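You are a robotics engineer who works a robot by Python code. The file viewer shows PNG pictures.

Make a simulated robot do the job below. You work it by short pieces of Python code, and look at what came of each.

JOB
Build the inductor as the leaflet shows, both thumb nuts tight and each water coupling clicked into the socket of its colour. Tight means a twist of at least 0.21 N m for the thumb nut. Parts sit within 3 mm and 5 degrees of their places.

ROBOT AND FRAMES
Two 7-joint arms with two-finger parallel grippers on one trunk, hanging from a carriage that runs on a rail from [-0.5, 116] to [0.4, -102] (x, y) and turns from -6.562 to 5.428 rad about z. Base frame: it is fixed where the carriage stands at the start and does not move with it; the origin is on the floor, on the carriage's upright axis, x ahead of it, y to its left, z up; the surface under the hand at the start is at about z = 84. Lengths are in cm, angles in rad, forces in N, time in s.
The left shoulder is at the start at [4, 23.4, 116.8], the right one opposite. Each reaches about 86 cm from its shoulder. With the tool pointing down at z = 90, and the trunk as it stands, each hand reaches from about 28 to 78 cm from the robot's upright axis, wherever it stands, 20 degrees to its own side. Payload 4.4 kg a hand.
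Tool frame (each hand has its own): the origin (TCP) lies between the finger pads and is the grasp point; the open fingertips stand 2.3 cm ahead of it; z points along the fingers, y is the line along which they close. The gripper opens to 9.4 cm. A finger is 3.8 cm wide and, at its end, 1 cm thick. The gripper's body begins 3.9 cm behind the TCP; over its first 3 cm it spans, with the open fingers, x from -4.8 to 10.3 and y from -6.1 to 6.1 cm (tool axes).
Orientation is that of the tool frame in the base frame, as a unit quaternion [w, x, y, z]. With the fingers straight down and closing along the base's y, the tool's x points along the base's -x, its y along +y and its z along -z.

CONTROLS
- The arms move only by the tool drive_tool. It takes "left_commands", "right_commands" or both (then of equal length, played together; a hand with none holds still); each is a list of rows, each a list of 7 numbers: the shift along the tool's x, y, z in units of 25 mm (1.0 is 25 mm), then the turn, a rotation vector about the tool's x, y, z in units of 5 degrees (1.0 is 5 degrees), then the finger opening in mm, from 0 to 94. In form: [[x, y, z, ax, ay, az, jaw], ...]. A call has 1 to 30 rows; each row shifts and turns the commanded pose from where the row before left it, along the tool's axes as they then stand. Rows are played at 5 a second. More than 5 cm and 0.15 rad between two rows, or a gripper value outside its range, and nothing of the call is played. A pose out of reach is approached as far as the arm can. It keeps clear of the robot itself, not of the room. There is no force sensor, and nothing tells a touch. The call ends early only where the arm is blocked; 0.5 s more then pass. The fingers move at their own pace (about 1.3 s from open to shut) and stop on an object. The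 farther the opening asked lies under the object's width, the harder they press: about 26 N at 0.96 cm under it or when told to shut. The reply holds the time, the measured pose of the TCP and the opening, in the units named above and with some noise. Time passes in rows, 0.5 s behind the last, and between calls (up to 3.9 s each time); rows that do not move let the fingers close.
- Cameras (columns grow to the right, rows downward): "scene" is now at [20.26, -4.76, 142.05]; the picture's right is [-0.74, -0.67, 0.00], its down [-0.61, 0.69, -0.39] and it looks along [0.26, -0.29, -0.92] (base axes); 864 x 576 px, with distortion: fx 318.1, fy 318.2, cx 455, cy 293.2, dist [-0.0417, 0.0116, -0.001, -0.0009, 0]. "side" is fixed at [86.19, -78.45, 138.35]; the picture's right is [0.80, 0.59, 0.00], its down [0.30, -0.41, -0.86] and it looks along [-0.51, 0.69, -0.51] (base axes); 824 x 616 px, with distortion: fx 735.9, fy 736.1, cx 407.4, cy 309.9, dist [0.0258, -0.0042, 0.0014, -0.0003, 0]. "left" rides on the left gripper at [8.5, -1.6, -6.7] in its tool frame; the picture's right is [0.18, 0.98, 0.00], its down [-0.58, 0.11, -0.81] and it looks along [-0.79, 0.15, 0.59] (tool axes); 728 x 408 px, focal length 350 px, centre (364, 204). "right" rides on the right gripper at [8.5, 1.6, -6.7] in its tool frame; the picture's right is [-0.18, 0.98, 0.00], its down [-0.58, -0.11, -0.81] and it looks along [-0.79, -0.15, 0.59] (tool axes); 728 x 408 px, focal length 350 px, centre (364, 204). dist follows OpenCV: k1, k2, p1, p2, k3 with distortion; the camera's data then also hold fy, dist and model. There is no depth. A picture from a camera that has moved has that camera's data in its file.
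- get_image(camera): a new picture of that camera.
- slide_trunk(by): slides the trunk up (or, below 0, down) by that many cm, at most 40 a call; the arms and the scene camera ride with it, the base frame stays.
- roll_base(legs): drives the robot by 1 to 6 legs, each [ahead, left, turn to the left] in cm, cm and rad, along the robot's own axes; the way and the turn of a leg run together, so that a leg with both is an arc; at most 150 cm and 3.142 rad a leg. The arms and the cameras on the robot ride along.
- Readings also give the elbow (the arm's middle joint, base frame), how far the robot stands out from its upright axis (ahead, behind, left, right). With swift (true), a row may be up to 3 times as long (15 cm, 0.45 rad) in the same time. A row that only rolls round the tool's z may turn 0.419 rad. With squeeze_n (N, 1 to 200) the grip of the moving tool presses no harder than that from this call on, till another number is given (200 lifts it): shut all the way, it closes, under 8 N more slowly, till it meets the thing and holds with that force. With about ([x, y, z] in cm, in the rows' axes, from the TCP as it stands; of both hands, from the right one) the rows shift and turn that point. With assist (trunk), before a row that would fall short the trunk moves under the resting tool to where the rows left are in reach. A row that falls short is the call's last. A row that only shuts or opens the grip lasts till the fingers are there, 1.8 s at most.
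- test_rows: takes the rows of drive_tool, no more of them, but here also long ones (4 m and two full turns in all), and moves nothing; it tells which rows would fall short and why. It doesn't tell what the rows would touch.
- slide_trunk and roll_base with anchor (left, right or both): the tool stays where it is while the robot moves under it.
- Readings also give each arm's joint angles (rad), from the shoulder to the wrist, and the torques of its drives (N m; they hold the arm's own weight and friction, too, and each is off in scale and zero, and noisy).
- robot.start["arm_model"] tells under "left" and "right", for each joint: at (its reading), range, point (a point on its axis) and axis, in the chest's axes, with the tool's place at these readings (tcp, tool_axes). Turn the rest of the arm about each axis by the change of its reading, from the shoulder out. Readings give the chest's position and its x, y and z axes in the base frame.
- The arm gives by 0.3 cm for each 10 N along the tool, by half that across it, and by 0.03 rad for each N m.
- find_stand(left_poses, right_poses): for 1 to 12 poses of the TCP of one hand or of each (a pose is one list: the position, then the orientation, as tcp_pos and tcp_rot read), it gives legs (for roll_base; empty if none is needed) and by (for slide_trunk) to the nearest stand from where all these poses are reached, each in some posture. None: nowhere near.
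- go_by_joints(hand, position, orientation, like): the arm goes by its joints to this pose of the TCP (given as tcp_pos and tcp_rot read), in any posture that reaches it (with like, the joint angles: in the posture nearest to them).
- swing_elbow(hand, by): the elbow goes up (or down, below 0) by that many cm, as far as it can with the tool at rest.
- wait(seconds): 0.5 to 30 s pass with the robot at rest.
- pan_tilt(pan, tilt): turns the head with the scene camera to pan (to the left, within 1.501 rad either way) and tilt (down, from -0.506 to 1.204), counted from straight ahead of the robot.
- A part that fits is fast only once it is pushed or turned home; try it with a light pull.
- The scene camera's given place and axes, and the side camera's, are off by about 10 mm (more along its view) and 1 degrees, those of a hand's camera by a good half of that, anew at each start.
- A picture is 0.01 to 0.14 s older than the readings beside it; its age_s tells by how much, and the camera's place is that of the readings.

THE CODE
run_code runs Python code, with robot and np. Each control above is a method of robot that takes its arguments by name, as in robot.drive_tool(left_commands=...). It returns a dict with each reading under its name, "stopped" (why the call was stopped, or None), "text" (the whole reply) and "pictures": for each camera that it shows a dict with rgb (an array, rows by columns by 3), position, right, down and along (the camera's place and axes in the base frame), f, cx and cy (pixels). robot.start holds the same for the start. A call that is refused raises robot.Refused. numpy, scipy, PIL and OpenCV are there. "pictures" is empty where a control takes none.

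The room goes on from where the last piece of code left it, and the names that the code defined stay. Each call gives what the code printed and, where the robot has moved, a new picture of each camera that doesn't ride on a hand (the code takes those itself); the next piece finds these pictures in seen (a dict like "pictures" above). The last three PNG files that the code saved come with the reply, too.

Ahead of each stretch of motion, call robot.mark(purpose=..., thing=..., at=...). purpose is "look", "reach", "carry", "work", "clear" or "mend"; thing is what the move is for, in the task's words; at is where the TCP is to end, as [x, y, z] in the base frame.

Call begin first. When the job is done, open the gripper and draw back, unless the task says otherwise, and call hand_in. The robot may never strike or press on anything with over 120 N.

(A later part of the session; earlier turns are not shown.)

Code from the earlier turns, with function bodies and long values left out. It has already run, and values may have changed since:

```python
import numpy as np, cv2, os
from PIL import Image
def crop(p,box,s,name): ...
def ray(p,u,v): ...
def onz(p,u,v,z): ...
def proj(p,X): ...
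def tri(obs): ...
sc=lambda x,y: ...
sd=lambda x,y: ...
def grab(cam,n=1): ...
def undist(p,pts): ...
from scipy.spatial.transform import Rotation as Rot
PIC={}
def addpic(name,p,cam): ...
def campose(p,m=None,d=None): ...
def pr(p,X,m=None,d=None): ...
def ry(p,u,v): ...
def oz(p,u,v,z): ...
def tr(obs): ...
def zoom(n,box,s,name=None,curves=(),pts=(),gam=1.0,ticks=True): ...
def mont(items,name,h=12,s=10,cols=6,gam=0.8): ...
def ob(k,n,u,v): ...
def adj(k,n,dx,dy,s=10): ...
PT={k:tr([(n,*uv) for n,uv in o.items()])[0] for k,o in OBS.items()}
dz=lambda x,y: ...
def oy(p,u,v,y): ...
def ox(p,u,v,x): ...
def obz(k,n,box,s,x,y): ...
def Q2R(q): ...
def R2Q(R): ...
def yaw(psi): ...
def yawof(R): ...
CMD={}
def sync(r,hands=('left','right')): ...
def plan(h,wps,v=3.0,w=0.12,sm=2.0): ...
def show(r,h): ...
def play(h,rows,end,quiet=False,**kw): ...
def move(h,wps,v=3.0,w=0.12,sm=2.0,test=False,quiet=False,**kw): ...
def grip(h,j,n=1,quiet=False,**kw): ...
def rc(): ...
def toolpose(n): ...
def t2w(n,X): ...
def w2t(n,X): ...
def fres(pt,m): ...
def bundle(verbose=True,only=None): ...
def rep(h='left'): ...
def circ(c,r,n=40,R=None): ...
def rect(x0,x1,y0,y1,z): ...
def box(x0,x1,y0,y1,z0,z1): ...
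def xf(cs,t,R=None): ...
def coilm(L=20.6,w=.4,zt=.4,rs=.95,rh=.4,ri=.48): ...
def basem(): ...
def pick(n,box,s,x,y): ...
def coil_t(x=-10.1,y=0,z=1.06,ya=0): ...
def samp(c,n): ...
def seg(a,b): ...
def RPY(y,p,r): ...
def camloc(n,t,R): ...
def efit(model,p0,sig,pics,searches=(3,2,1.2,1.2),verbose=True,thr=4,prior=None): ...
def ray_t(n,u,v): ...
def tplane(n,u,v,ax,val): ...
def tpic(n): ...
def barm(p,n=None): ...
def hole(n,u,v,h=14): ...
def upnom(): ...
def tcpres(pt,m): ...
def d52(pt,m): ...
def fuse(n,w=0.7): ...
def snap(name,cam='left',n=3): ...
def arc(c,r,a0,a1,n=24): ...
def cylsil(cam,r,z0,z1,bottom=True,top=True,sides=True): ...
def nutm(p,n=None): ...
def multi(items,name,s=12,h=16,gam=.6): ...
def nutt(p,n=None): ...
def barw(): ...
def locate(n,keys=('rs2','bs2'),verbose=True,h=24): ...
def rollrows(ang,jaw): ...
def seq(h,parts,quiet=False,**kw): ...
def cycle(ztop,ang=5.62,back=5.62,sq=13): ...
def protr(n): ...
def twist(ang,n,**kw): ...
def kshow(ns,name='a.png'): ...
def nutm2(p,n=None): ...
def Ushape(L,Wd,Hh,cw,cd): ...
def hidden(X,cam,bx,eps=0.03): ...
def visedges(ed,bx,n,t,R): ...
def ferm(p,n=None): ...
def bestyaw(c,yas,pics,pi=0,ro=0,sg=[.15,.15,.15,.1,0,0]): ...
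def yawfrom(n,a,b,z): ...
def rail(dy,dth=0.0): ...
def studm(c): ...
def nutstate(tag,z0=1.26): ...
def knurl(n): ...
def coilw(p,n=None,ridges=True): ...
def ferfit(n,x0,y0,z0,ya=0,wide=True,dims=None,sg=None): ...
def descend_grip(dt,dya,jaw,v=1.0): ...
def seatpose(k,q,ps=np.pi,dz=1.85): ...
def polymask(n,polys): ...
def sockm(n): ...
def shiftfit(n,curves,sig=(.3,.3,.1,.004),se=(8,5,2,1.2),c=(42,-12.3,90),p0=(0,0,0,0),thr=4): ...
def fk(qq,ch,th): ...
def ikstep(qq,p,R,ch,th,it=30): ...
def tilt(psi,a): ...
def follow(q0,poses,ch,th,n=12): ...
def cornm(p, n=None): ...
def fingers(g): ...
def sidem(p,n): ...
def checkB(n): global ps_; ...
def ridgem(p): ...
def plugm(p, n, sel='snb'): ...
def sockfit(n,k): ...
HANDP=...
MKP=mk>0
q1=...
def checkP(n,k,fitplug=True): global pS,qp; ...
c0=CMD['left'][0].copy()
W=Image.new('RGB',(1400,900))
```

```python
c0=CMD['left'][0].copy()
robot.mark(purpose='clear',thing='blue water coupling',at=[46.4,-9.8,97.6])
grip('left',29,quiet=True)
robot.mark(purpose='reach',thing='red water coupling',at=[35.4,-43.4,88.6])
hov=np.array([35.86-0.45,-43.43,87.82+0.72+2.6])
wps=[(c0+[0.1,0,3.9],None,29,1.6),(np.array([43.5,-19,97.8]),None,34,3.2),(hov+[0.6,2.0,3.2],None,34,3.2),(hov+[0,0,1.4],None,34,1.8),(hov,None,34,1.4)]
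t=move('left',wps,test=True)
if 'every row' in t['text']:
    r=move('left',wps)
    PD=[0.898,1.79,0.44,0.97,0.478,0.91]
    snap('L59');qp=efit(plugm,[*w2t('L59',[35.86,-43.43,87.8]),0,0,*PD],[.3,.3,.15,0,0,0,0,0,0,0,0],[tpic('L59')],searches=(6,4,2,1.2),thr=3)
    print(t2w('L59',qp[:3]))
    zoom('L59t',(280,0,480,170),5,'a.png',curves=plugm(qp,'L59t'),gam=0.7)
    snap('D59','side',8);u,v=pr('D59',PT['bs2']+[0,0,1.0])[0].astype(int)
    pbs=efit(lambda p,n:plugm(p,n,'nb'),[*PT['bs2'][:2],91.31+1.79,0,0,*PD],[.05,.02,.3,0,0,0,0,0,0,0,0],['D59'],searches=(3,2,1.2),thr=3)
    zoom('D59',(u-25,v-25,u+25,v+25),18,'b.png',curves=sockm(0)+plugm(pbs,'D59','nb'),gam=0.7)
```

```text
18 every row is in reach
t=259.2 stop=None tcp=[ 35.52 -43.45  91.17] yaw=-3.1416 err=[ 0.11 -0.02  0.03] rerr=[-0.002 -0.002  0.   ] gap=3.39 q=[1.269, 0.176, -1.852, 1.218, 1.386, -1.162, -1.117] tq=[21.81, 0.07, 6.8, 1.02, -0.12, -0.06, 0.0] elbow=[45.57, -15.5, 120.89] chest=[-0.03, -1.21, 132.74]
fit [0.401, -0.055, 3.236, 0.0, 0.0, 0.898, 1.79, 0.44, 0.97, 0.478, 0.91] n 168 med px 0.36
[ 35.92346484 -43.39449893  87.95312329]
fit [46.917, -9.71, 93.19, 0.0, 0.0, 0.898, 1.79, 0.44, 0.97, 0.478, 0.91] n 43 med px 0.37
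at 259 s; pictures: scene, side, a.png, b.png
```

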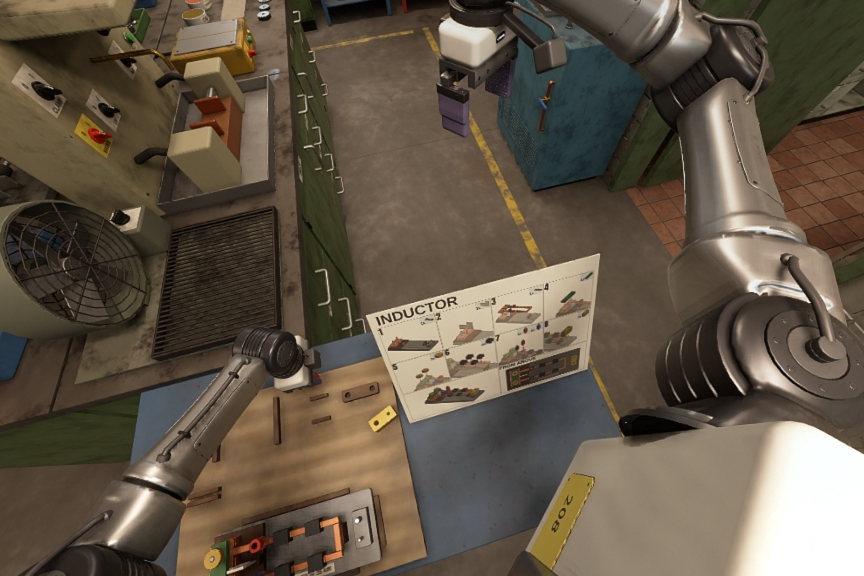

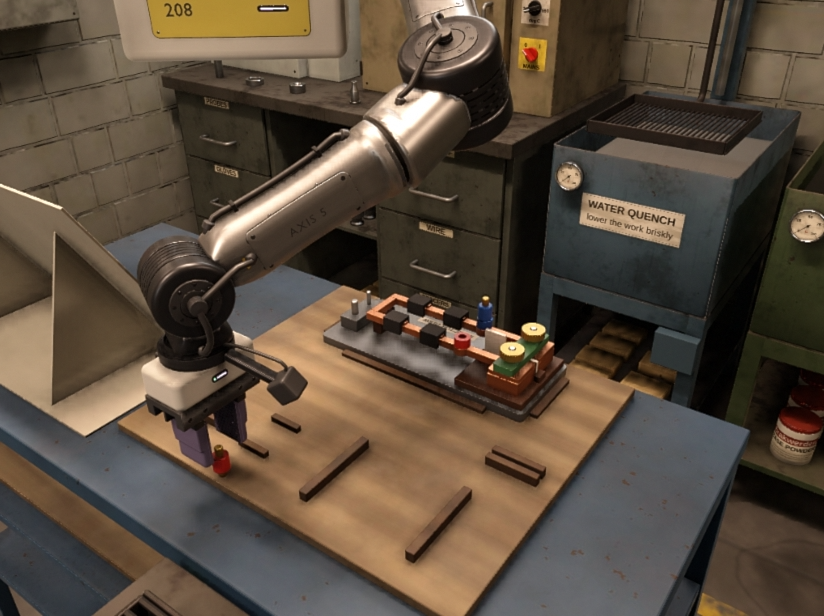

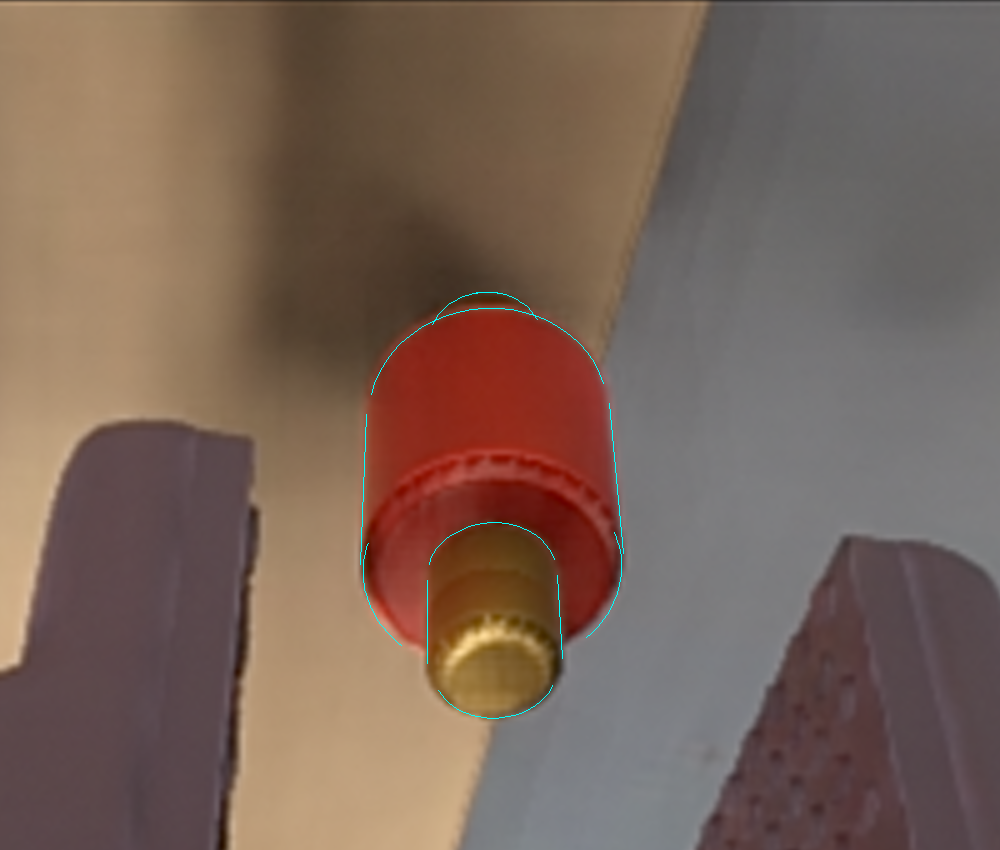

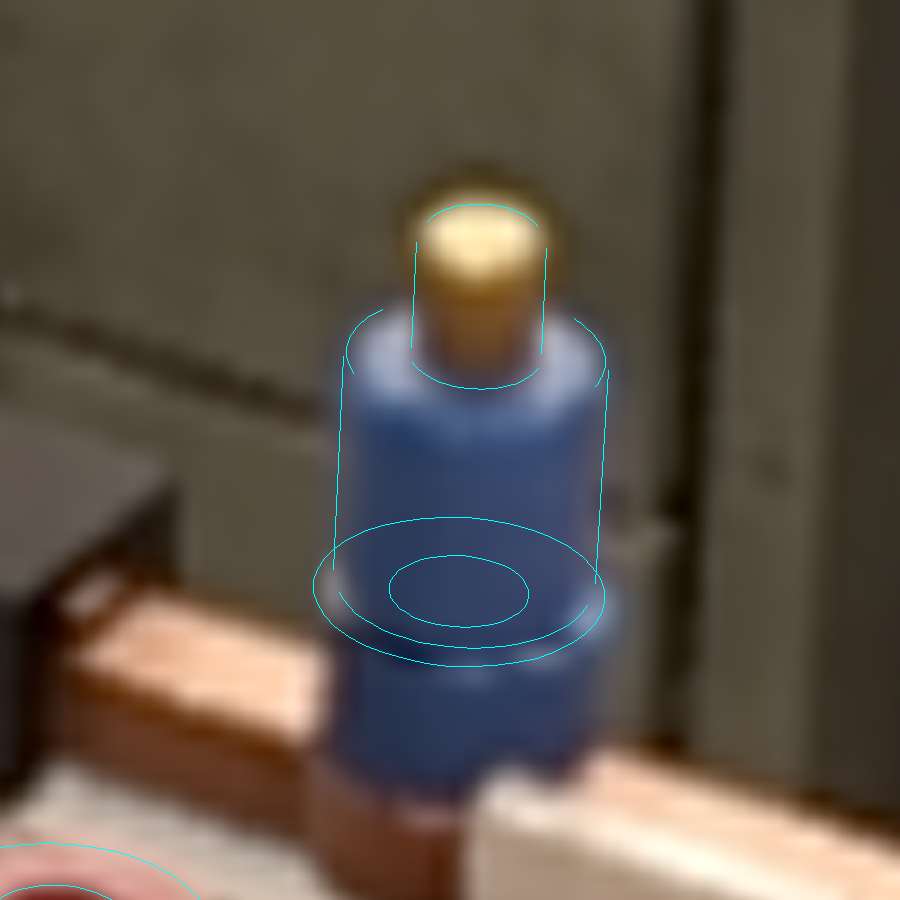

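```python
r=descend_grip([qp[0]-0.05-0.45,qp[1]+0.01,2.55],0,26)
snap('L60');t=tpic('L60');PIC[t]['mask']=MKP
qp=efit(plugm,[0.48,-0.017,0.74,0,0,*q1[5:]],[.2,.03,.2,0.003,0.01,0,0,0,0,0,0],[t],searches=(5,3,2,1.2),thr=3)
print(t2w('L60',qp[:3]))
zoom('L60t',(340,80,430,210),8,'a.png',curves=plugm(qp,'L60t'),gam=0.7)
```

```text
t=261.2 stop=None tcp=[ 35.37 -43.3   88.65] yaw=-3.1416 err=[0.06 0.08 0.06] rerr=[-0.    -0.002  0.   ] gap=1.66 q=[1.223, 0.157, -1.857, 1.161, 1.367, -1.133, -1.141] tq=[22.13, -1.03, 6.74, 0.24, 0.05, -0.09, -0.18] elbow=[44.69, -15.85, 119.12] chest=[-0.03, -1.21, 132.74]
fit [0.47, -0.028, 0.631, -0.001, -0.006, 0.898, 1.774, 0.44, 0.97, 0.478, 0.912] n 152 med px 0.23
[ 35.84547965 -43.25904104  88.00804978]
at 261 s; pictures: scene, side, a.png
```

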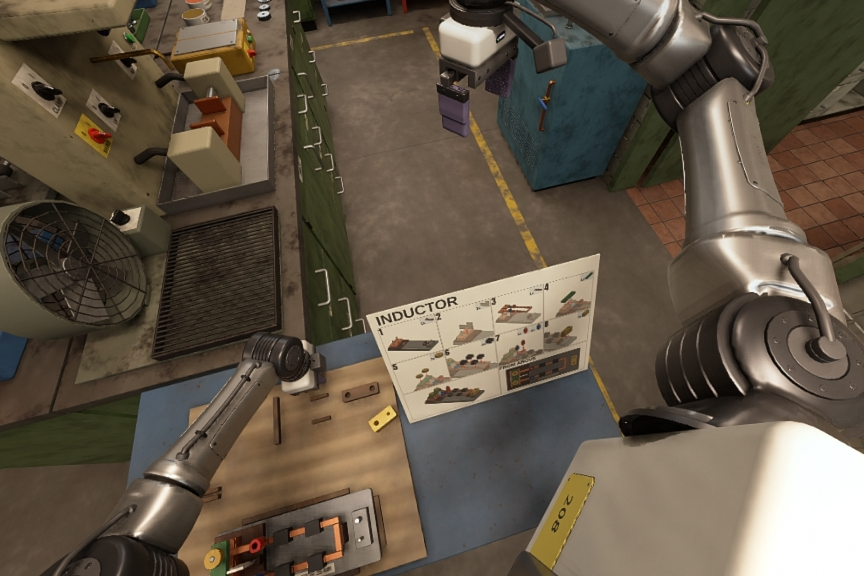

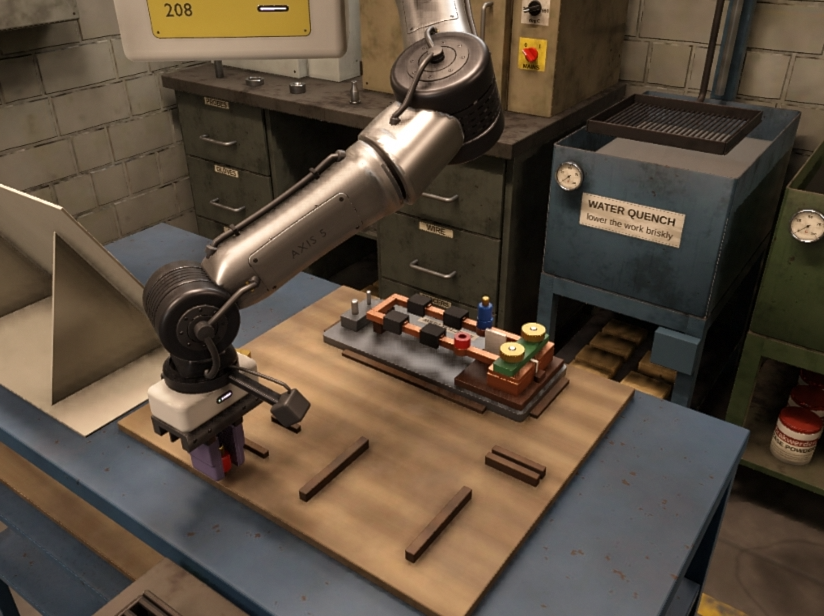

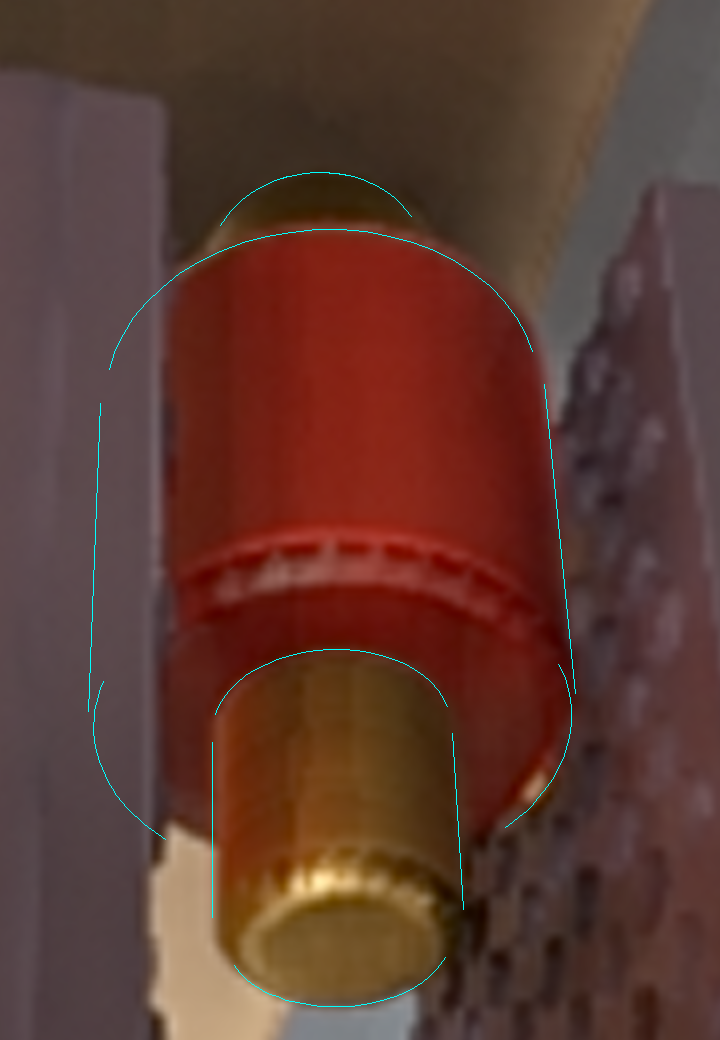

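```python
c0=CMD['left'][0].copy();tp=np.array([46.41,-15.0,95.08])
robot.mark(purpose='carry',thing='red water coupling into the red socket',at=[46.4,-14.9,93.8])
wps=[(c0+[0,0,2.4],None,None,1.4),(c0+[2.5,6.5,6.6],None,None,3.0),(tp+[-0.8,-2.0,1.9],None,None,3.0),(tp+[0,0,1.0],None,None,1.3),(tp,None,None,0.7)]
r=move('left',wps,w=0.14)
snap('L61');snap('D61','side',8);L='L61';k='rs2';cam=campose(PIC[L])[1]
cs=[arc(PT[k],0.51,-1.6,1.6)]
for kk in('rs2','bs2'):cs+=xf(cylsil(cam-PT[kk],0.995,-0.95,-0.1,top=False,bottom=False),PT[kk])
cs+=[arc(PT['bs2']-[0,0,1.13],0.995,-1.3,.8)][:0]
polymask(L,HANDP);pS,cv=shiftfit(L,cs,sig=(.3,.3,.05,.002),se=(5,3,2,1.2),c=PT[k]);PIC[L].pop('mask')
t=tpic(L);PIC[t]['mask']=MKP
qp=efit(plugm,qp,[.1,.03,.1,0.003,0.01,0,0,0,0,0,0],[t],searches=(3,2,1.2),thr=3)
tip=t2w(L,qp[:3]+Rot.from_rotvec([qp[3],qp[4],0]).apply([0,0,qp[6]+qp[10]]))-pS[:3];print('tip rel socket',(tip-PT[k]).round(3))
zoom(L,(170,20,440,210),4.5,'a.png',curves=cv+[t2w(L,c) for c in plugm(qp,t)]+plugm([*(PT['bs2']+pS[:3]+[0,0,1.79]),0,0,*PD],L,'nb'),gam=0.7)
u,v=pr('D61',PT[k]+[0,0,1.0])[0].astype(int)
zoom('D61',(u-20,v-20,u+20,v+20),22,'b.png',curves=sockm(0)+plugm([*(t2w(L,qp[:3])-pS[:3]),0,0,*qp[5:]],'D61'),gam=0.5)
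zoom(L,(350,60,410,120),15,'c.png',gam=0.6)
```

```text
t=265.0 stop=None tcp=[ 46.47 -14.94  95.05] yaw=-3.1416 err=[ 0.06  0.06 -0.03] rerr=[-0.    -0.002  0.   ] gap=1.66 q=[1.368, 0.998, -1.997, 2.056, 1.159, -1.112, -1.059] tq=[14.52, 1.96, 6.75, 1.86, -0.04, 0.04, -0.05] elbow=[58.11, 11.57, 126.72] chest=[-0.02, -1.31, 132.67]
fit [-0.008, 0.062, 0.041, 0.0] n 46 med px 0.13
fit [0.486, -0.019, 0.619, -0.002, -0.002, 0.898, 1.774, 0.44, 0.97, 0.478, 0.912] n 153 med px 0.17
tip rel socket [ 0.099 -0.034  0.393]
at 265 s; pictures: scene, side, a.png, b.png, c.png
```

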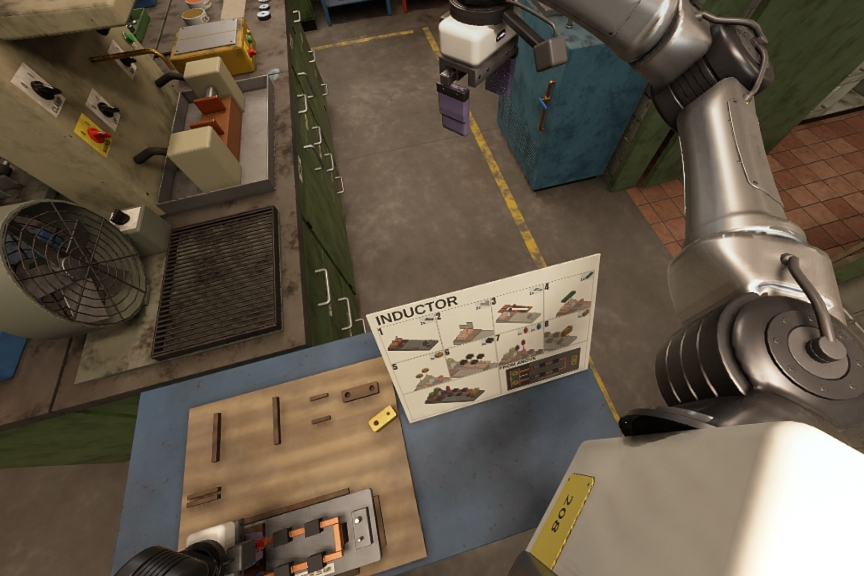

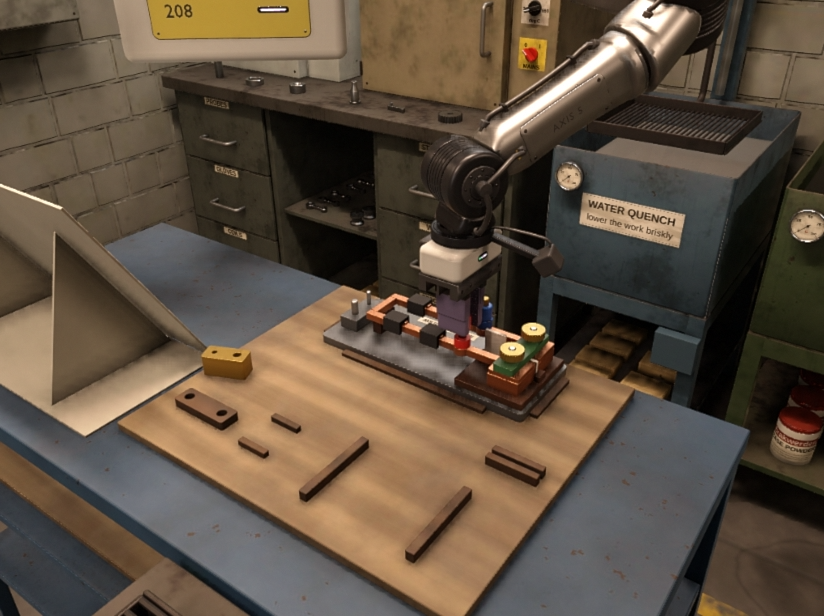

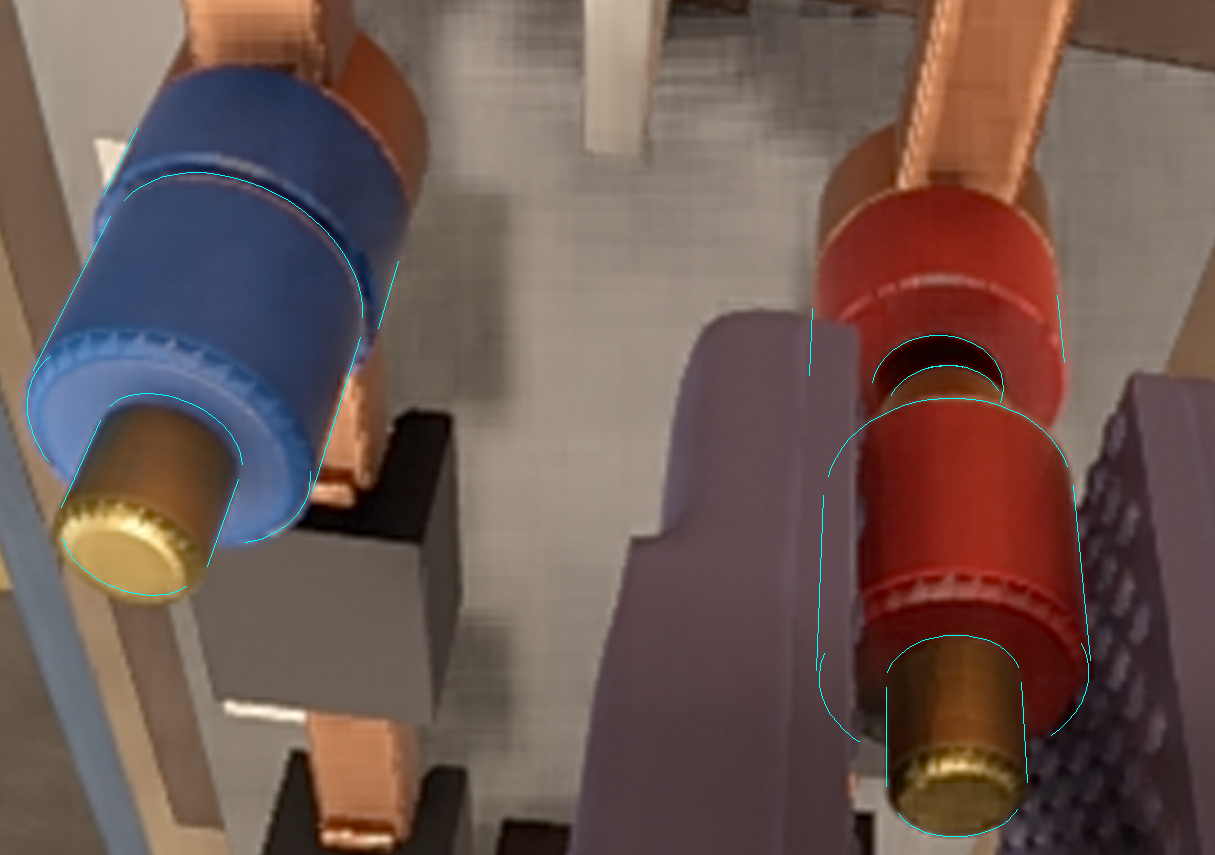

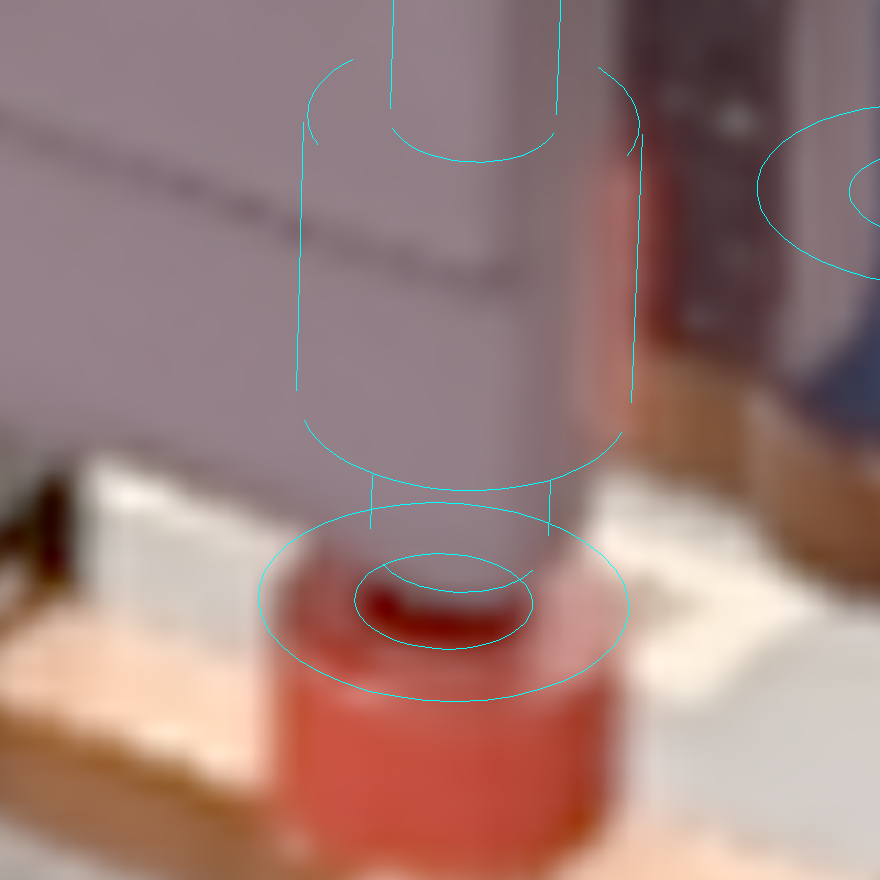

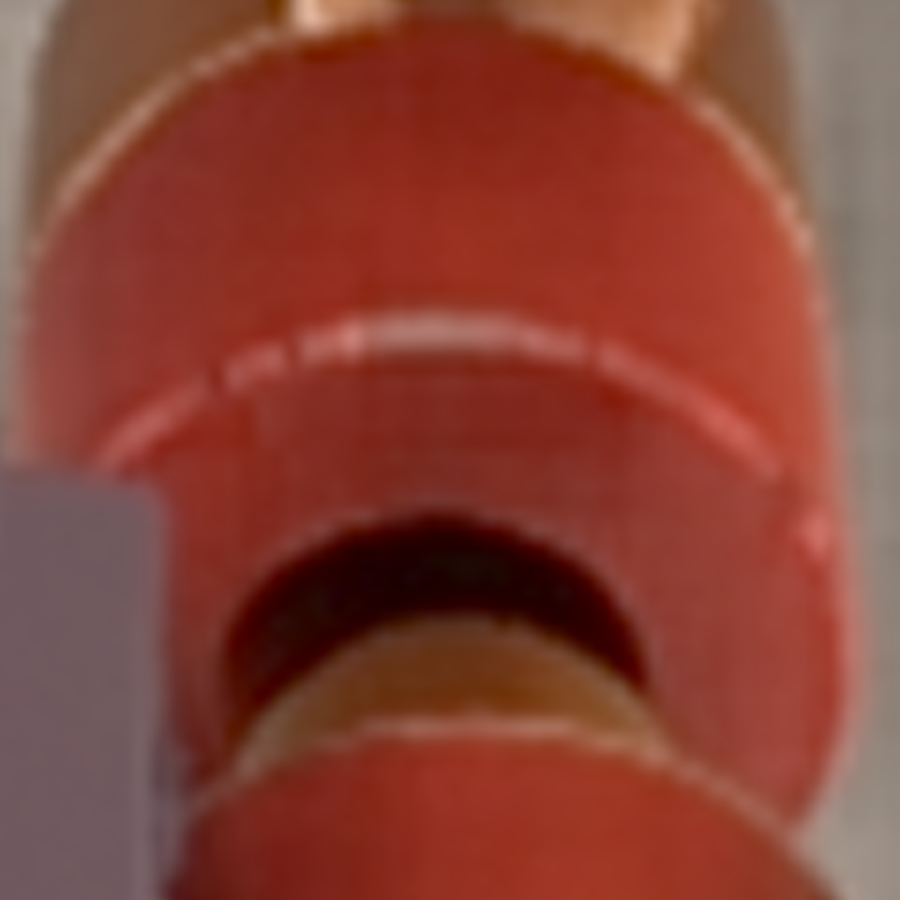

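```python
c0=CMD['left'][0].copy()
robot.mark(purpose='work',thing='red water coupling: press into its socket',at=[46.4,-14.9,93.75])
r=move('left',[(c0+[-0.04,0.035,-0.15],None,None,0.3),(c0+[-0.04,0.035,-0.85],None,None,0.3)],sm=1.0)
ez=r['left_tcp_pos'][2]-CMD['left'][0][2];snap('L62')
if ez<0.33:
    r=move('left',[(c0+[-0.04,0.035,-2.05],None,None,0.3)],sm=1.0);snap('L63')
W=Image.new('RGB',(1400,900))
for i,n in enumerate(['L62','L63']):
    if n in PIC:W.paste(zoom(n,(345,60,415,150),10,gam=0.6),(700*i,0))
W.save('a.png')
```

```text
t=266.1 stop=None tcp=[ 46.44 -14.79  94.5 ] yaw=-3.1416 err=[0.07 0.18 0.27] rerr=[-0.    -0.002  0.   ] gap=1.66 q=[1.354, 0.991, -1.998, 2.046, 1.148, -1.101, -1.058] tq=[13.57, 1.99, 5.24, 0.41, -0.29, 0.02, -0.16] elbow=[57.78, 11.61, 126.52] chest=[-0.01, -1.31, 132.68]
t=267.2 stop=None tcp=[ 46.39 -14.89  93.78] yaw=3.1396 err=[0.02 0.07 0.75] rerr=[-0.    -0.002 -0.002] gap=1.66 q=[1.34, 0.984, -2.0, 2.035, 1.138, -1.093, -1.054] tq=[10.28, 1.81, 3.09, -1.92, -0.81, 0.31, -0.06] elbow=[57.84, 11.35, 126.05] chest=[0.03, -1.28, 132.7]
at 267 s; pictures: scene, side, a.png
```

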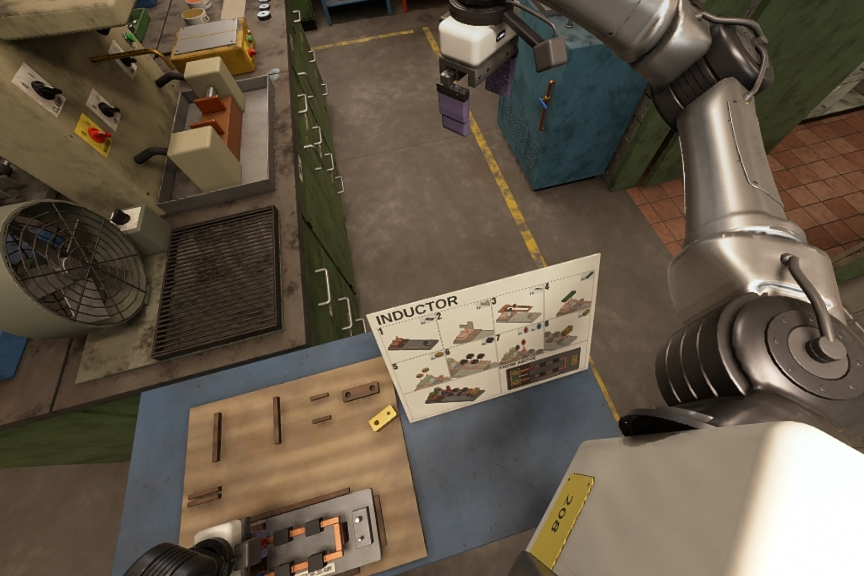

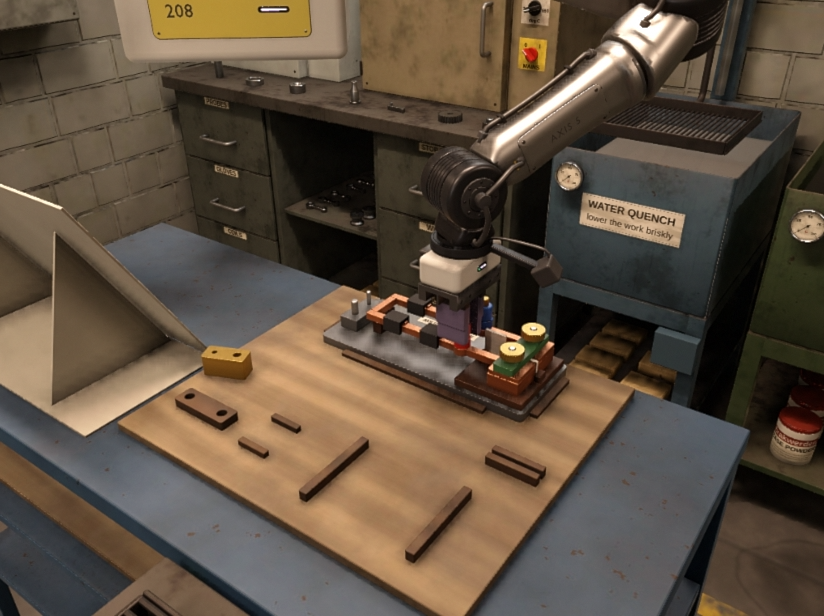

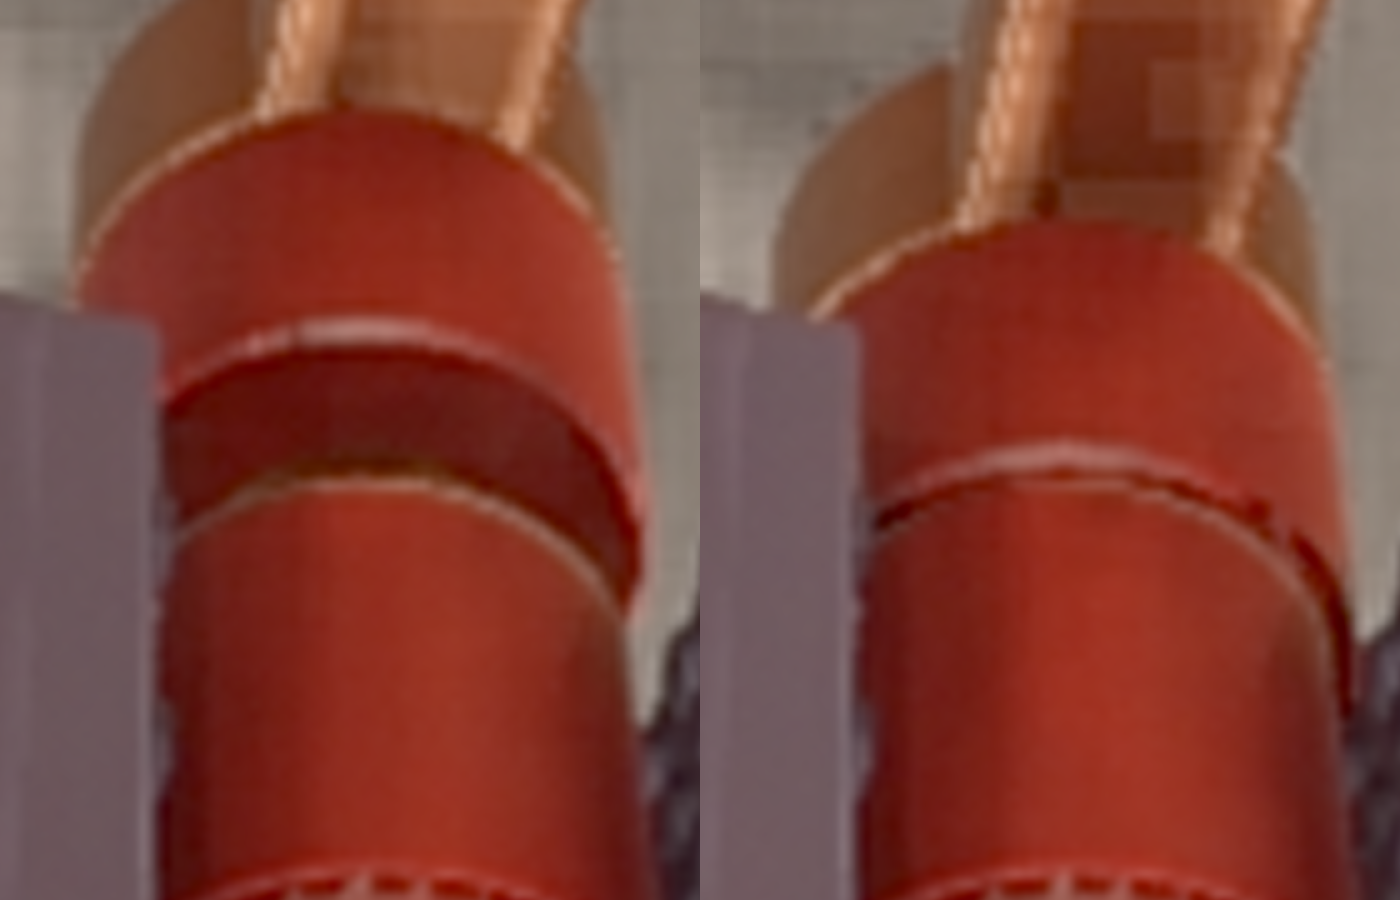

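```python
c0=CMD['left'][0].copy()
robot.mark(purpose='work',thing='red water coupling: check with a light pull',at=[46.4,-14.9,94.1])
r=move('left',[(c0+[0,0,0.75+0.38],None,None,0.5)],sm=1.0)
snap('L64')
W=Image.new('RGB',(1400,900))
for i,n in enumerate(['L63','L64']):W.paste(zoom(n,(345,60,415,150),10,gam=0.6),(700*i,0))
W.save('a.png')
snap('D64','side',8);snap('S64','scene',4)
ims=[];Xy=np.array([22.25,-30.4,86.5])
for n in ['D64','S64','L40','L44','L35','L34','S38','L39']:
    u_,v_=pr(n,Xy)[0];d=np.linalg.norm(campose(PIC[n])[1]-Xy);h=PIC[n]['f']*4.5/d*1.1
    ims.append(zoom(n,(u_-h,v_-h,u_+h,v_+h),400/(2*h),gam=0.8))
W=Image.new('RGB',(1600,800))
for i,im in enumerate(ims):W.paste(im,(400*(i%4),400*(i//4)))
W.save('b.png')
zoom('S38',(330,150,590,355),5,'c.png')
```

```text
t=268.5 stop=None tcp=[ 46.48 -14.94  93.95] yaw=-3.1416 err=[ 0.11  0.03 -0.21] rerr=[-0.002 -0.002  0.   ] gap=1.66 q=[1.342, 0.99, -1.997, 2.039, 1.14, -1.096, -1.058] tq=[16.33, 2.73, 7.8, 3.92, 0.37, -0.29, -0.11] elbow=[57.67, 11.21, 126.09] chest=[-0.03, -1.32, 132.66]
at 268 s; pictures: scene, side, a.png, b.png, c.png
```

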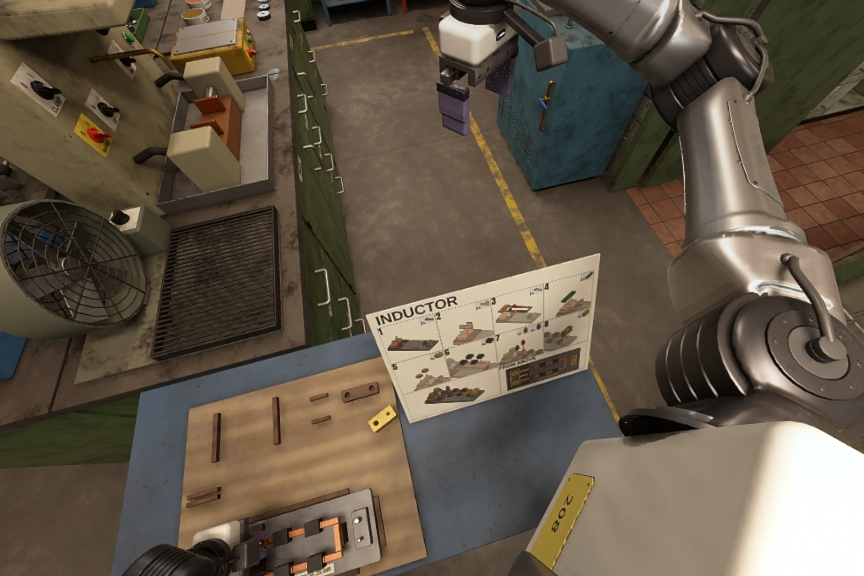

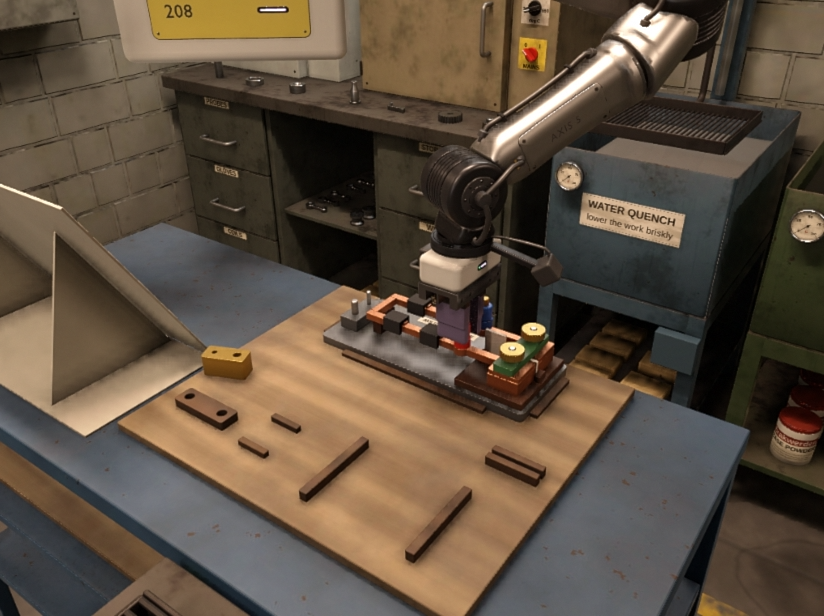

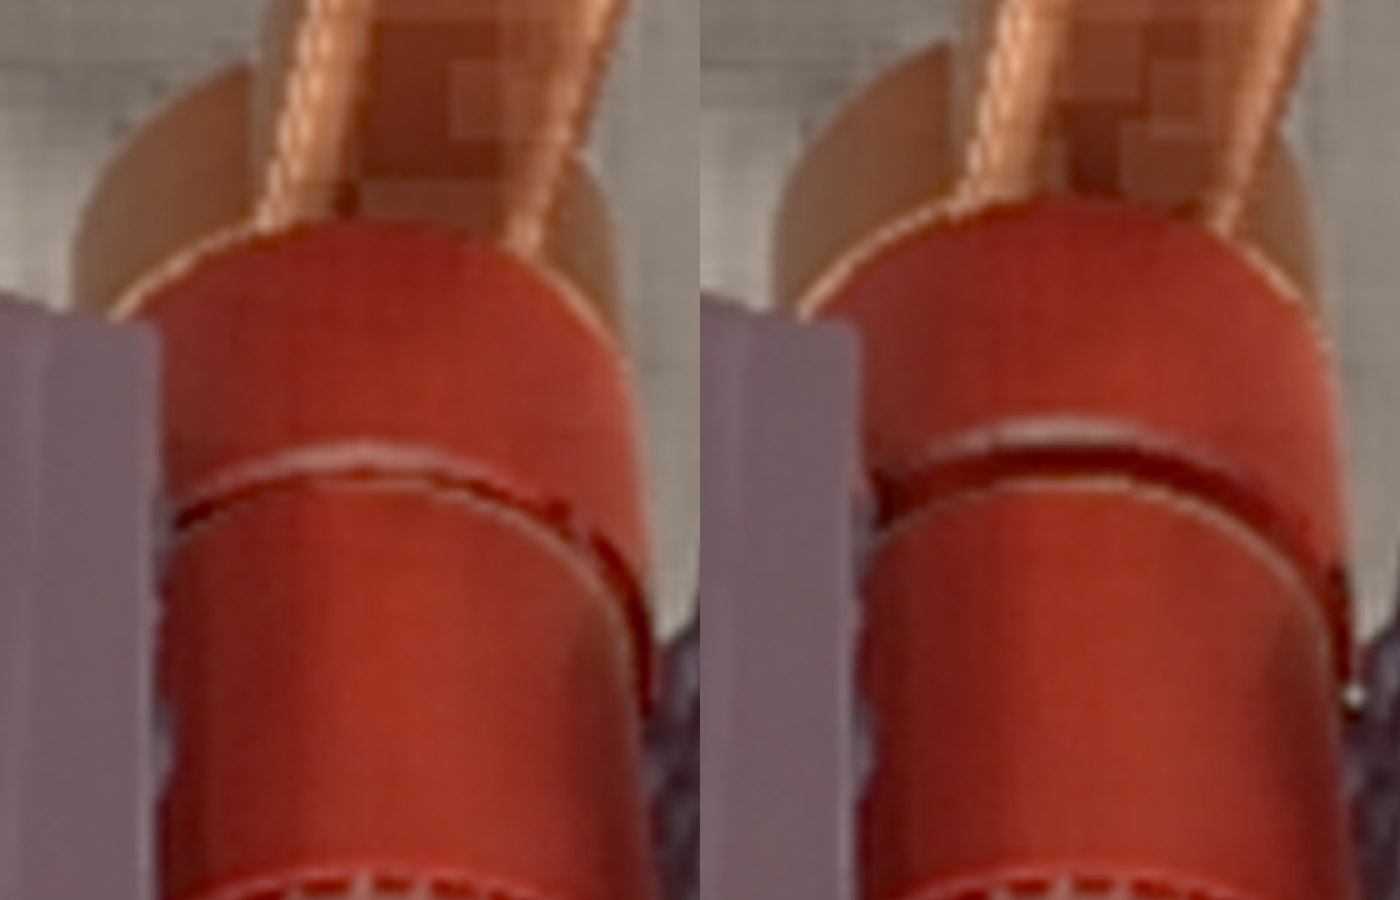

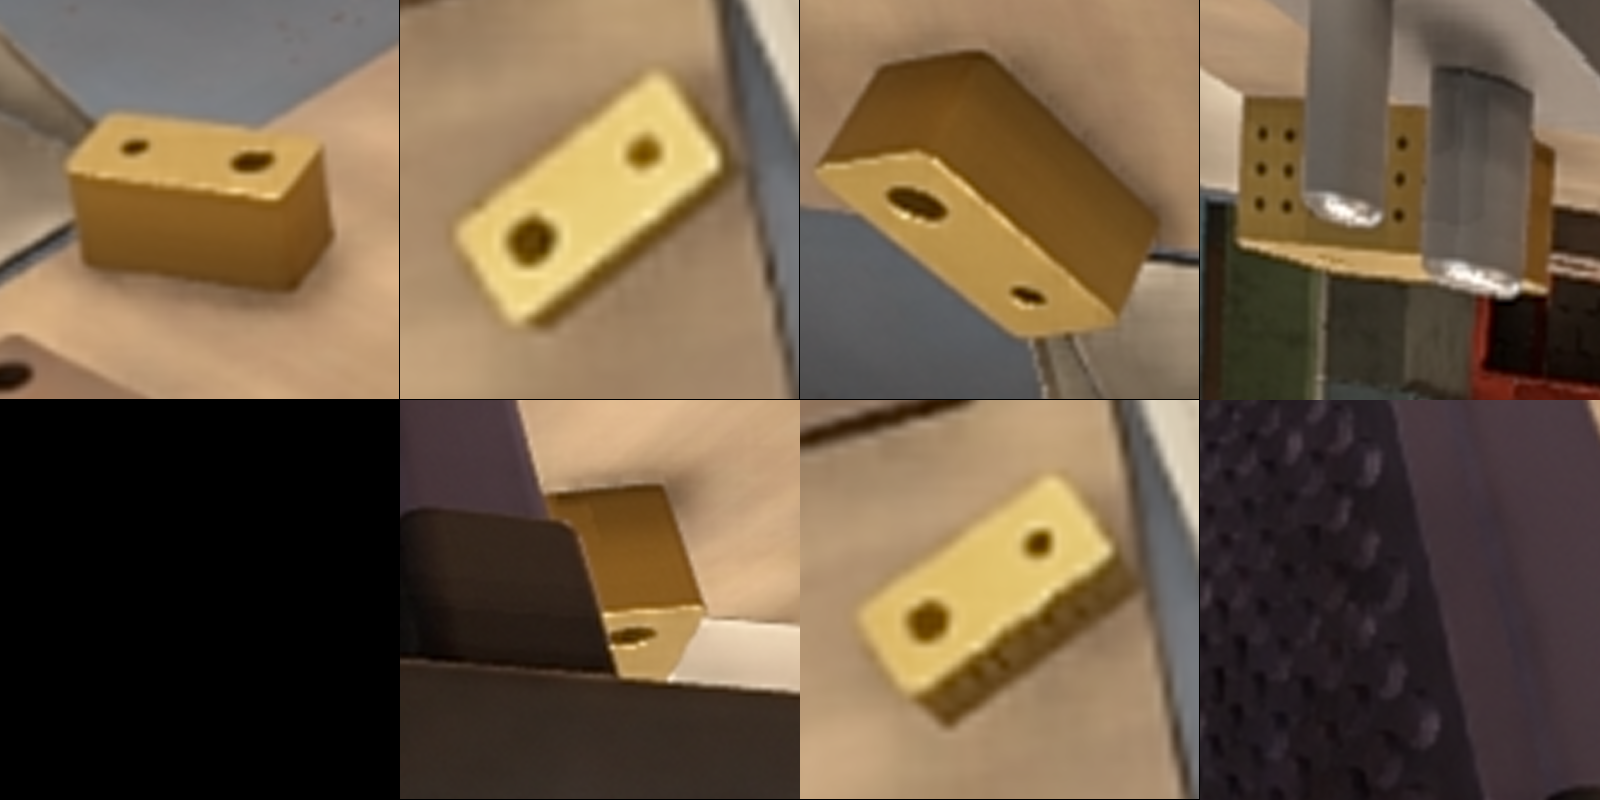

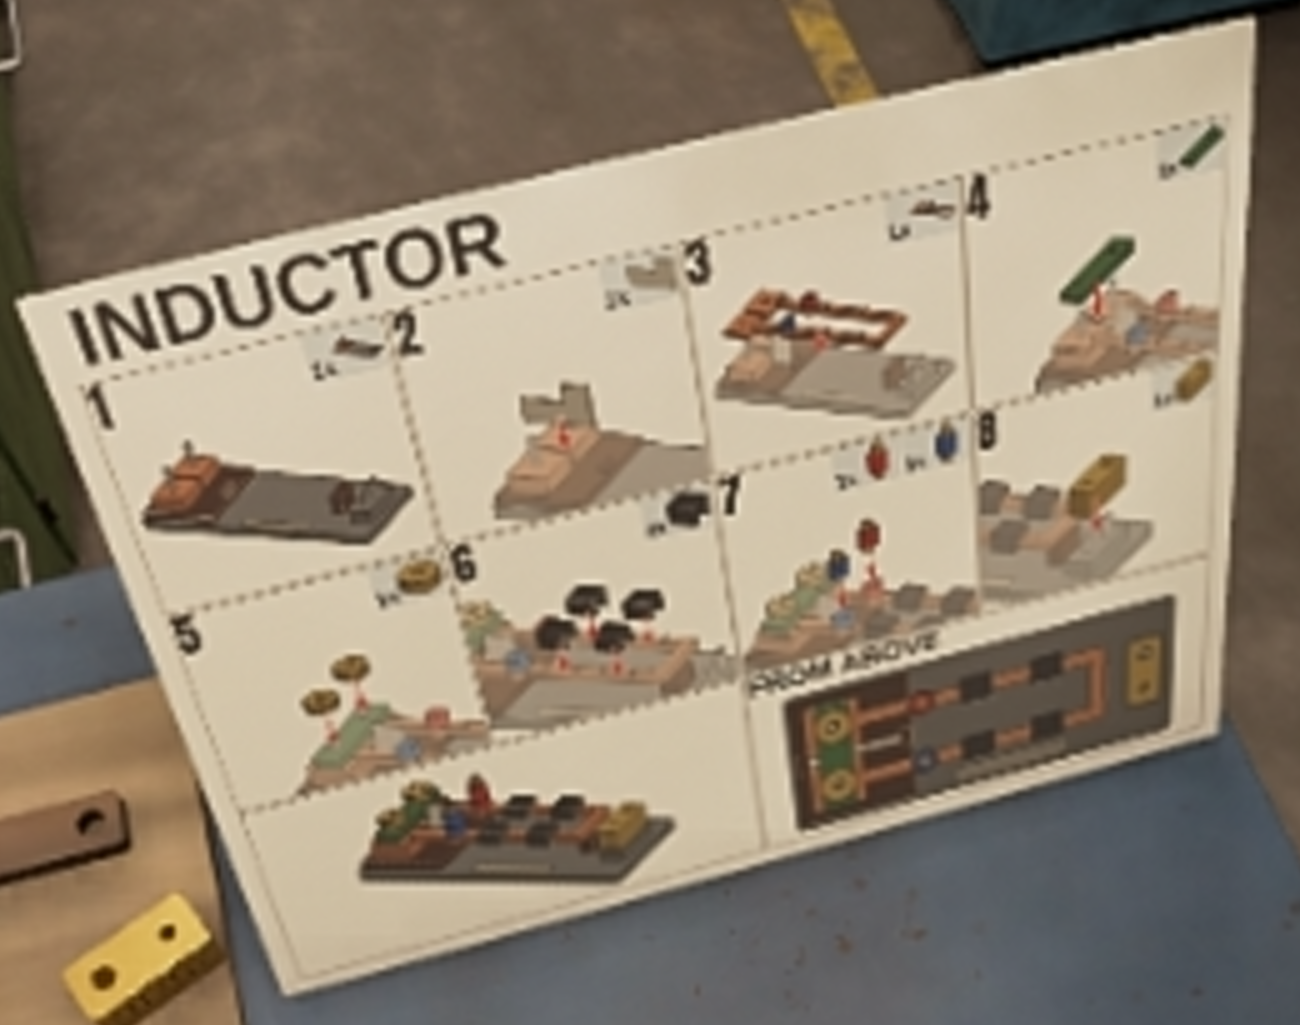

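```python
c0=CMD['left'][0].copy()
robot.mark(purpose='mend',thing='red water coupling: grip higher, lift clear and press home again',at=[46.4,-14.9,95.5])
r=seq('left',[('g',23,1),('m',[0,0,0.1],23),('g',0,1)])
snap('L65');t=tpic('L65');PIC[t]['mask']=MKP
qp=efit(lambda p,n:plugm(p,n,'nb'),[0.486,-0.019,0.93,0,0,*q1[5:]],[.1,.02,.2,0.003,0.005,0,0,0,0,0,0],[t],searches=(5,3,2,1.2),thr=3)
c0=CMD['left'][0].copy()
r=move('left',[(c0+[0,0,0.25],None,None,0.25)],sm=0.5) if False else None
r=move('left',[(c0+[0,0,1.15],None,None,0.35)],sm=1.0)
snap('L66')
W=Image.new('RGB',(1400,900))
for i,n in enumerate(['L65','L66']):W.paste(zoom(n,(345,50,415,140),10,gam=0.6),(700*i,0))
W.save('a.png')
```

```text
t=270.2 stop=None tcp=[ 46.43 -14.89  94.16] yaw=-3.1416 err=[ 0.06  0.07 -0.1 ] rerr=[-0.002 -0.002  0.   ] gap=1.66 q=[1.347, 0.991, -1.995, 2.044, 1.143, -1.1, -1.058] tq=[16.59, 2.52, 8.0, 3.74, 0.15, -0.17, 0.0] elbow=[57.98, 11.55, 125.94] chest=[-0.03, -1.32, 132.67]
fit [0.518, -0.012, 0.847, 0.004, 0.016, 0.898, 1.774, 0.44, 0.97, 0.478, 0.912] n 128 med px 0.2
t=272.1 stop=None tcp=[ 46.49 -14.94  95.44] yaw=-3.1416 err=[0.12 0.03 0.03] rerr=[-0.004 -0.002  0.   ] gap=1.66 q=[1.367, 1.004, -1.984, 2.063, 1.162, -1.122, -1.063] tq=[14.21, 1.69, 6.61, 1.29, -0.02, 0.02, 0.06] elbow=[57.9, 11.8, 126.83] chest=[-0.02, -1.31, 132.67]
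at 272 s; pictures: scene, side, a.png
```

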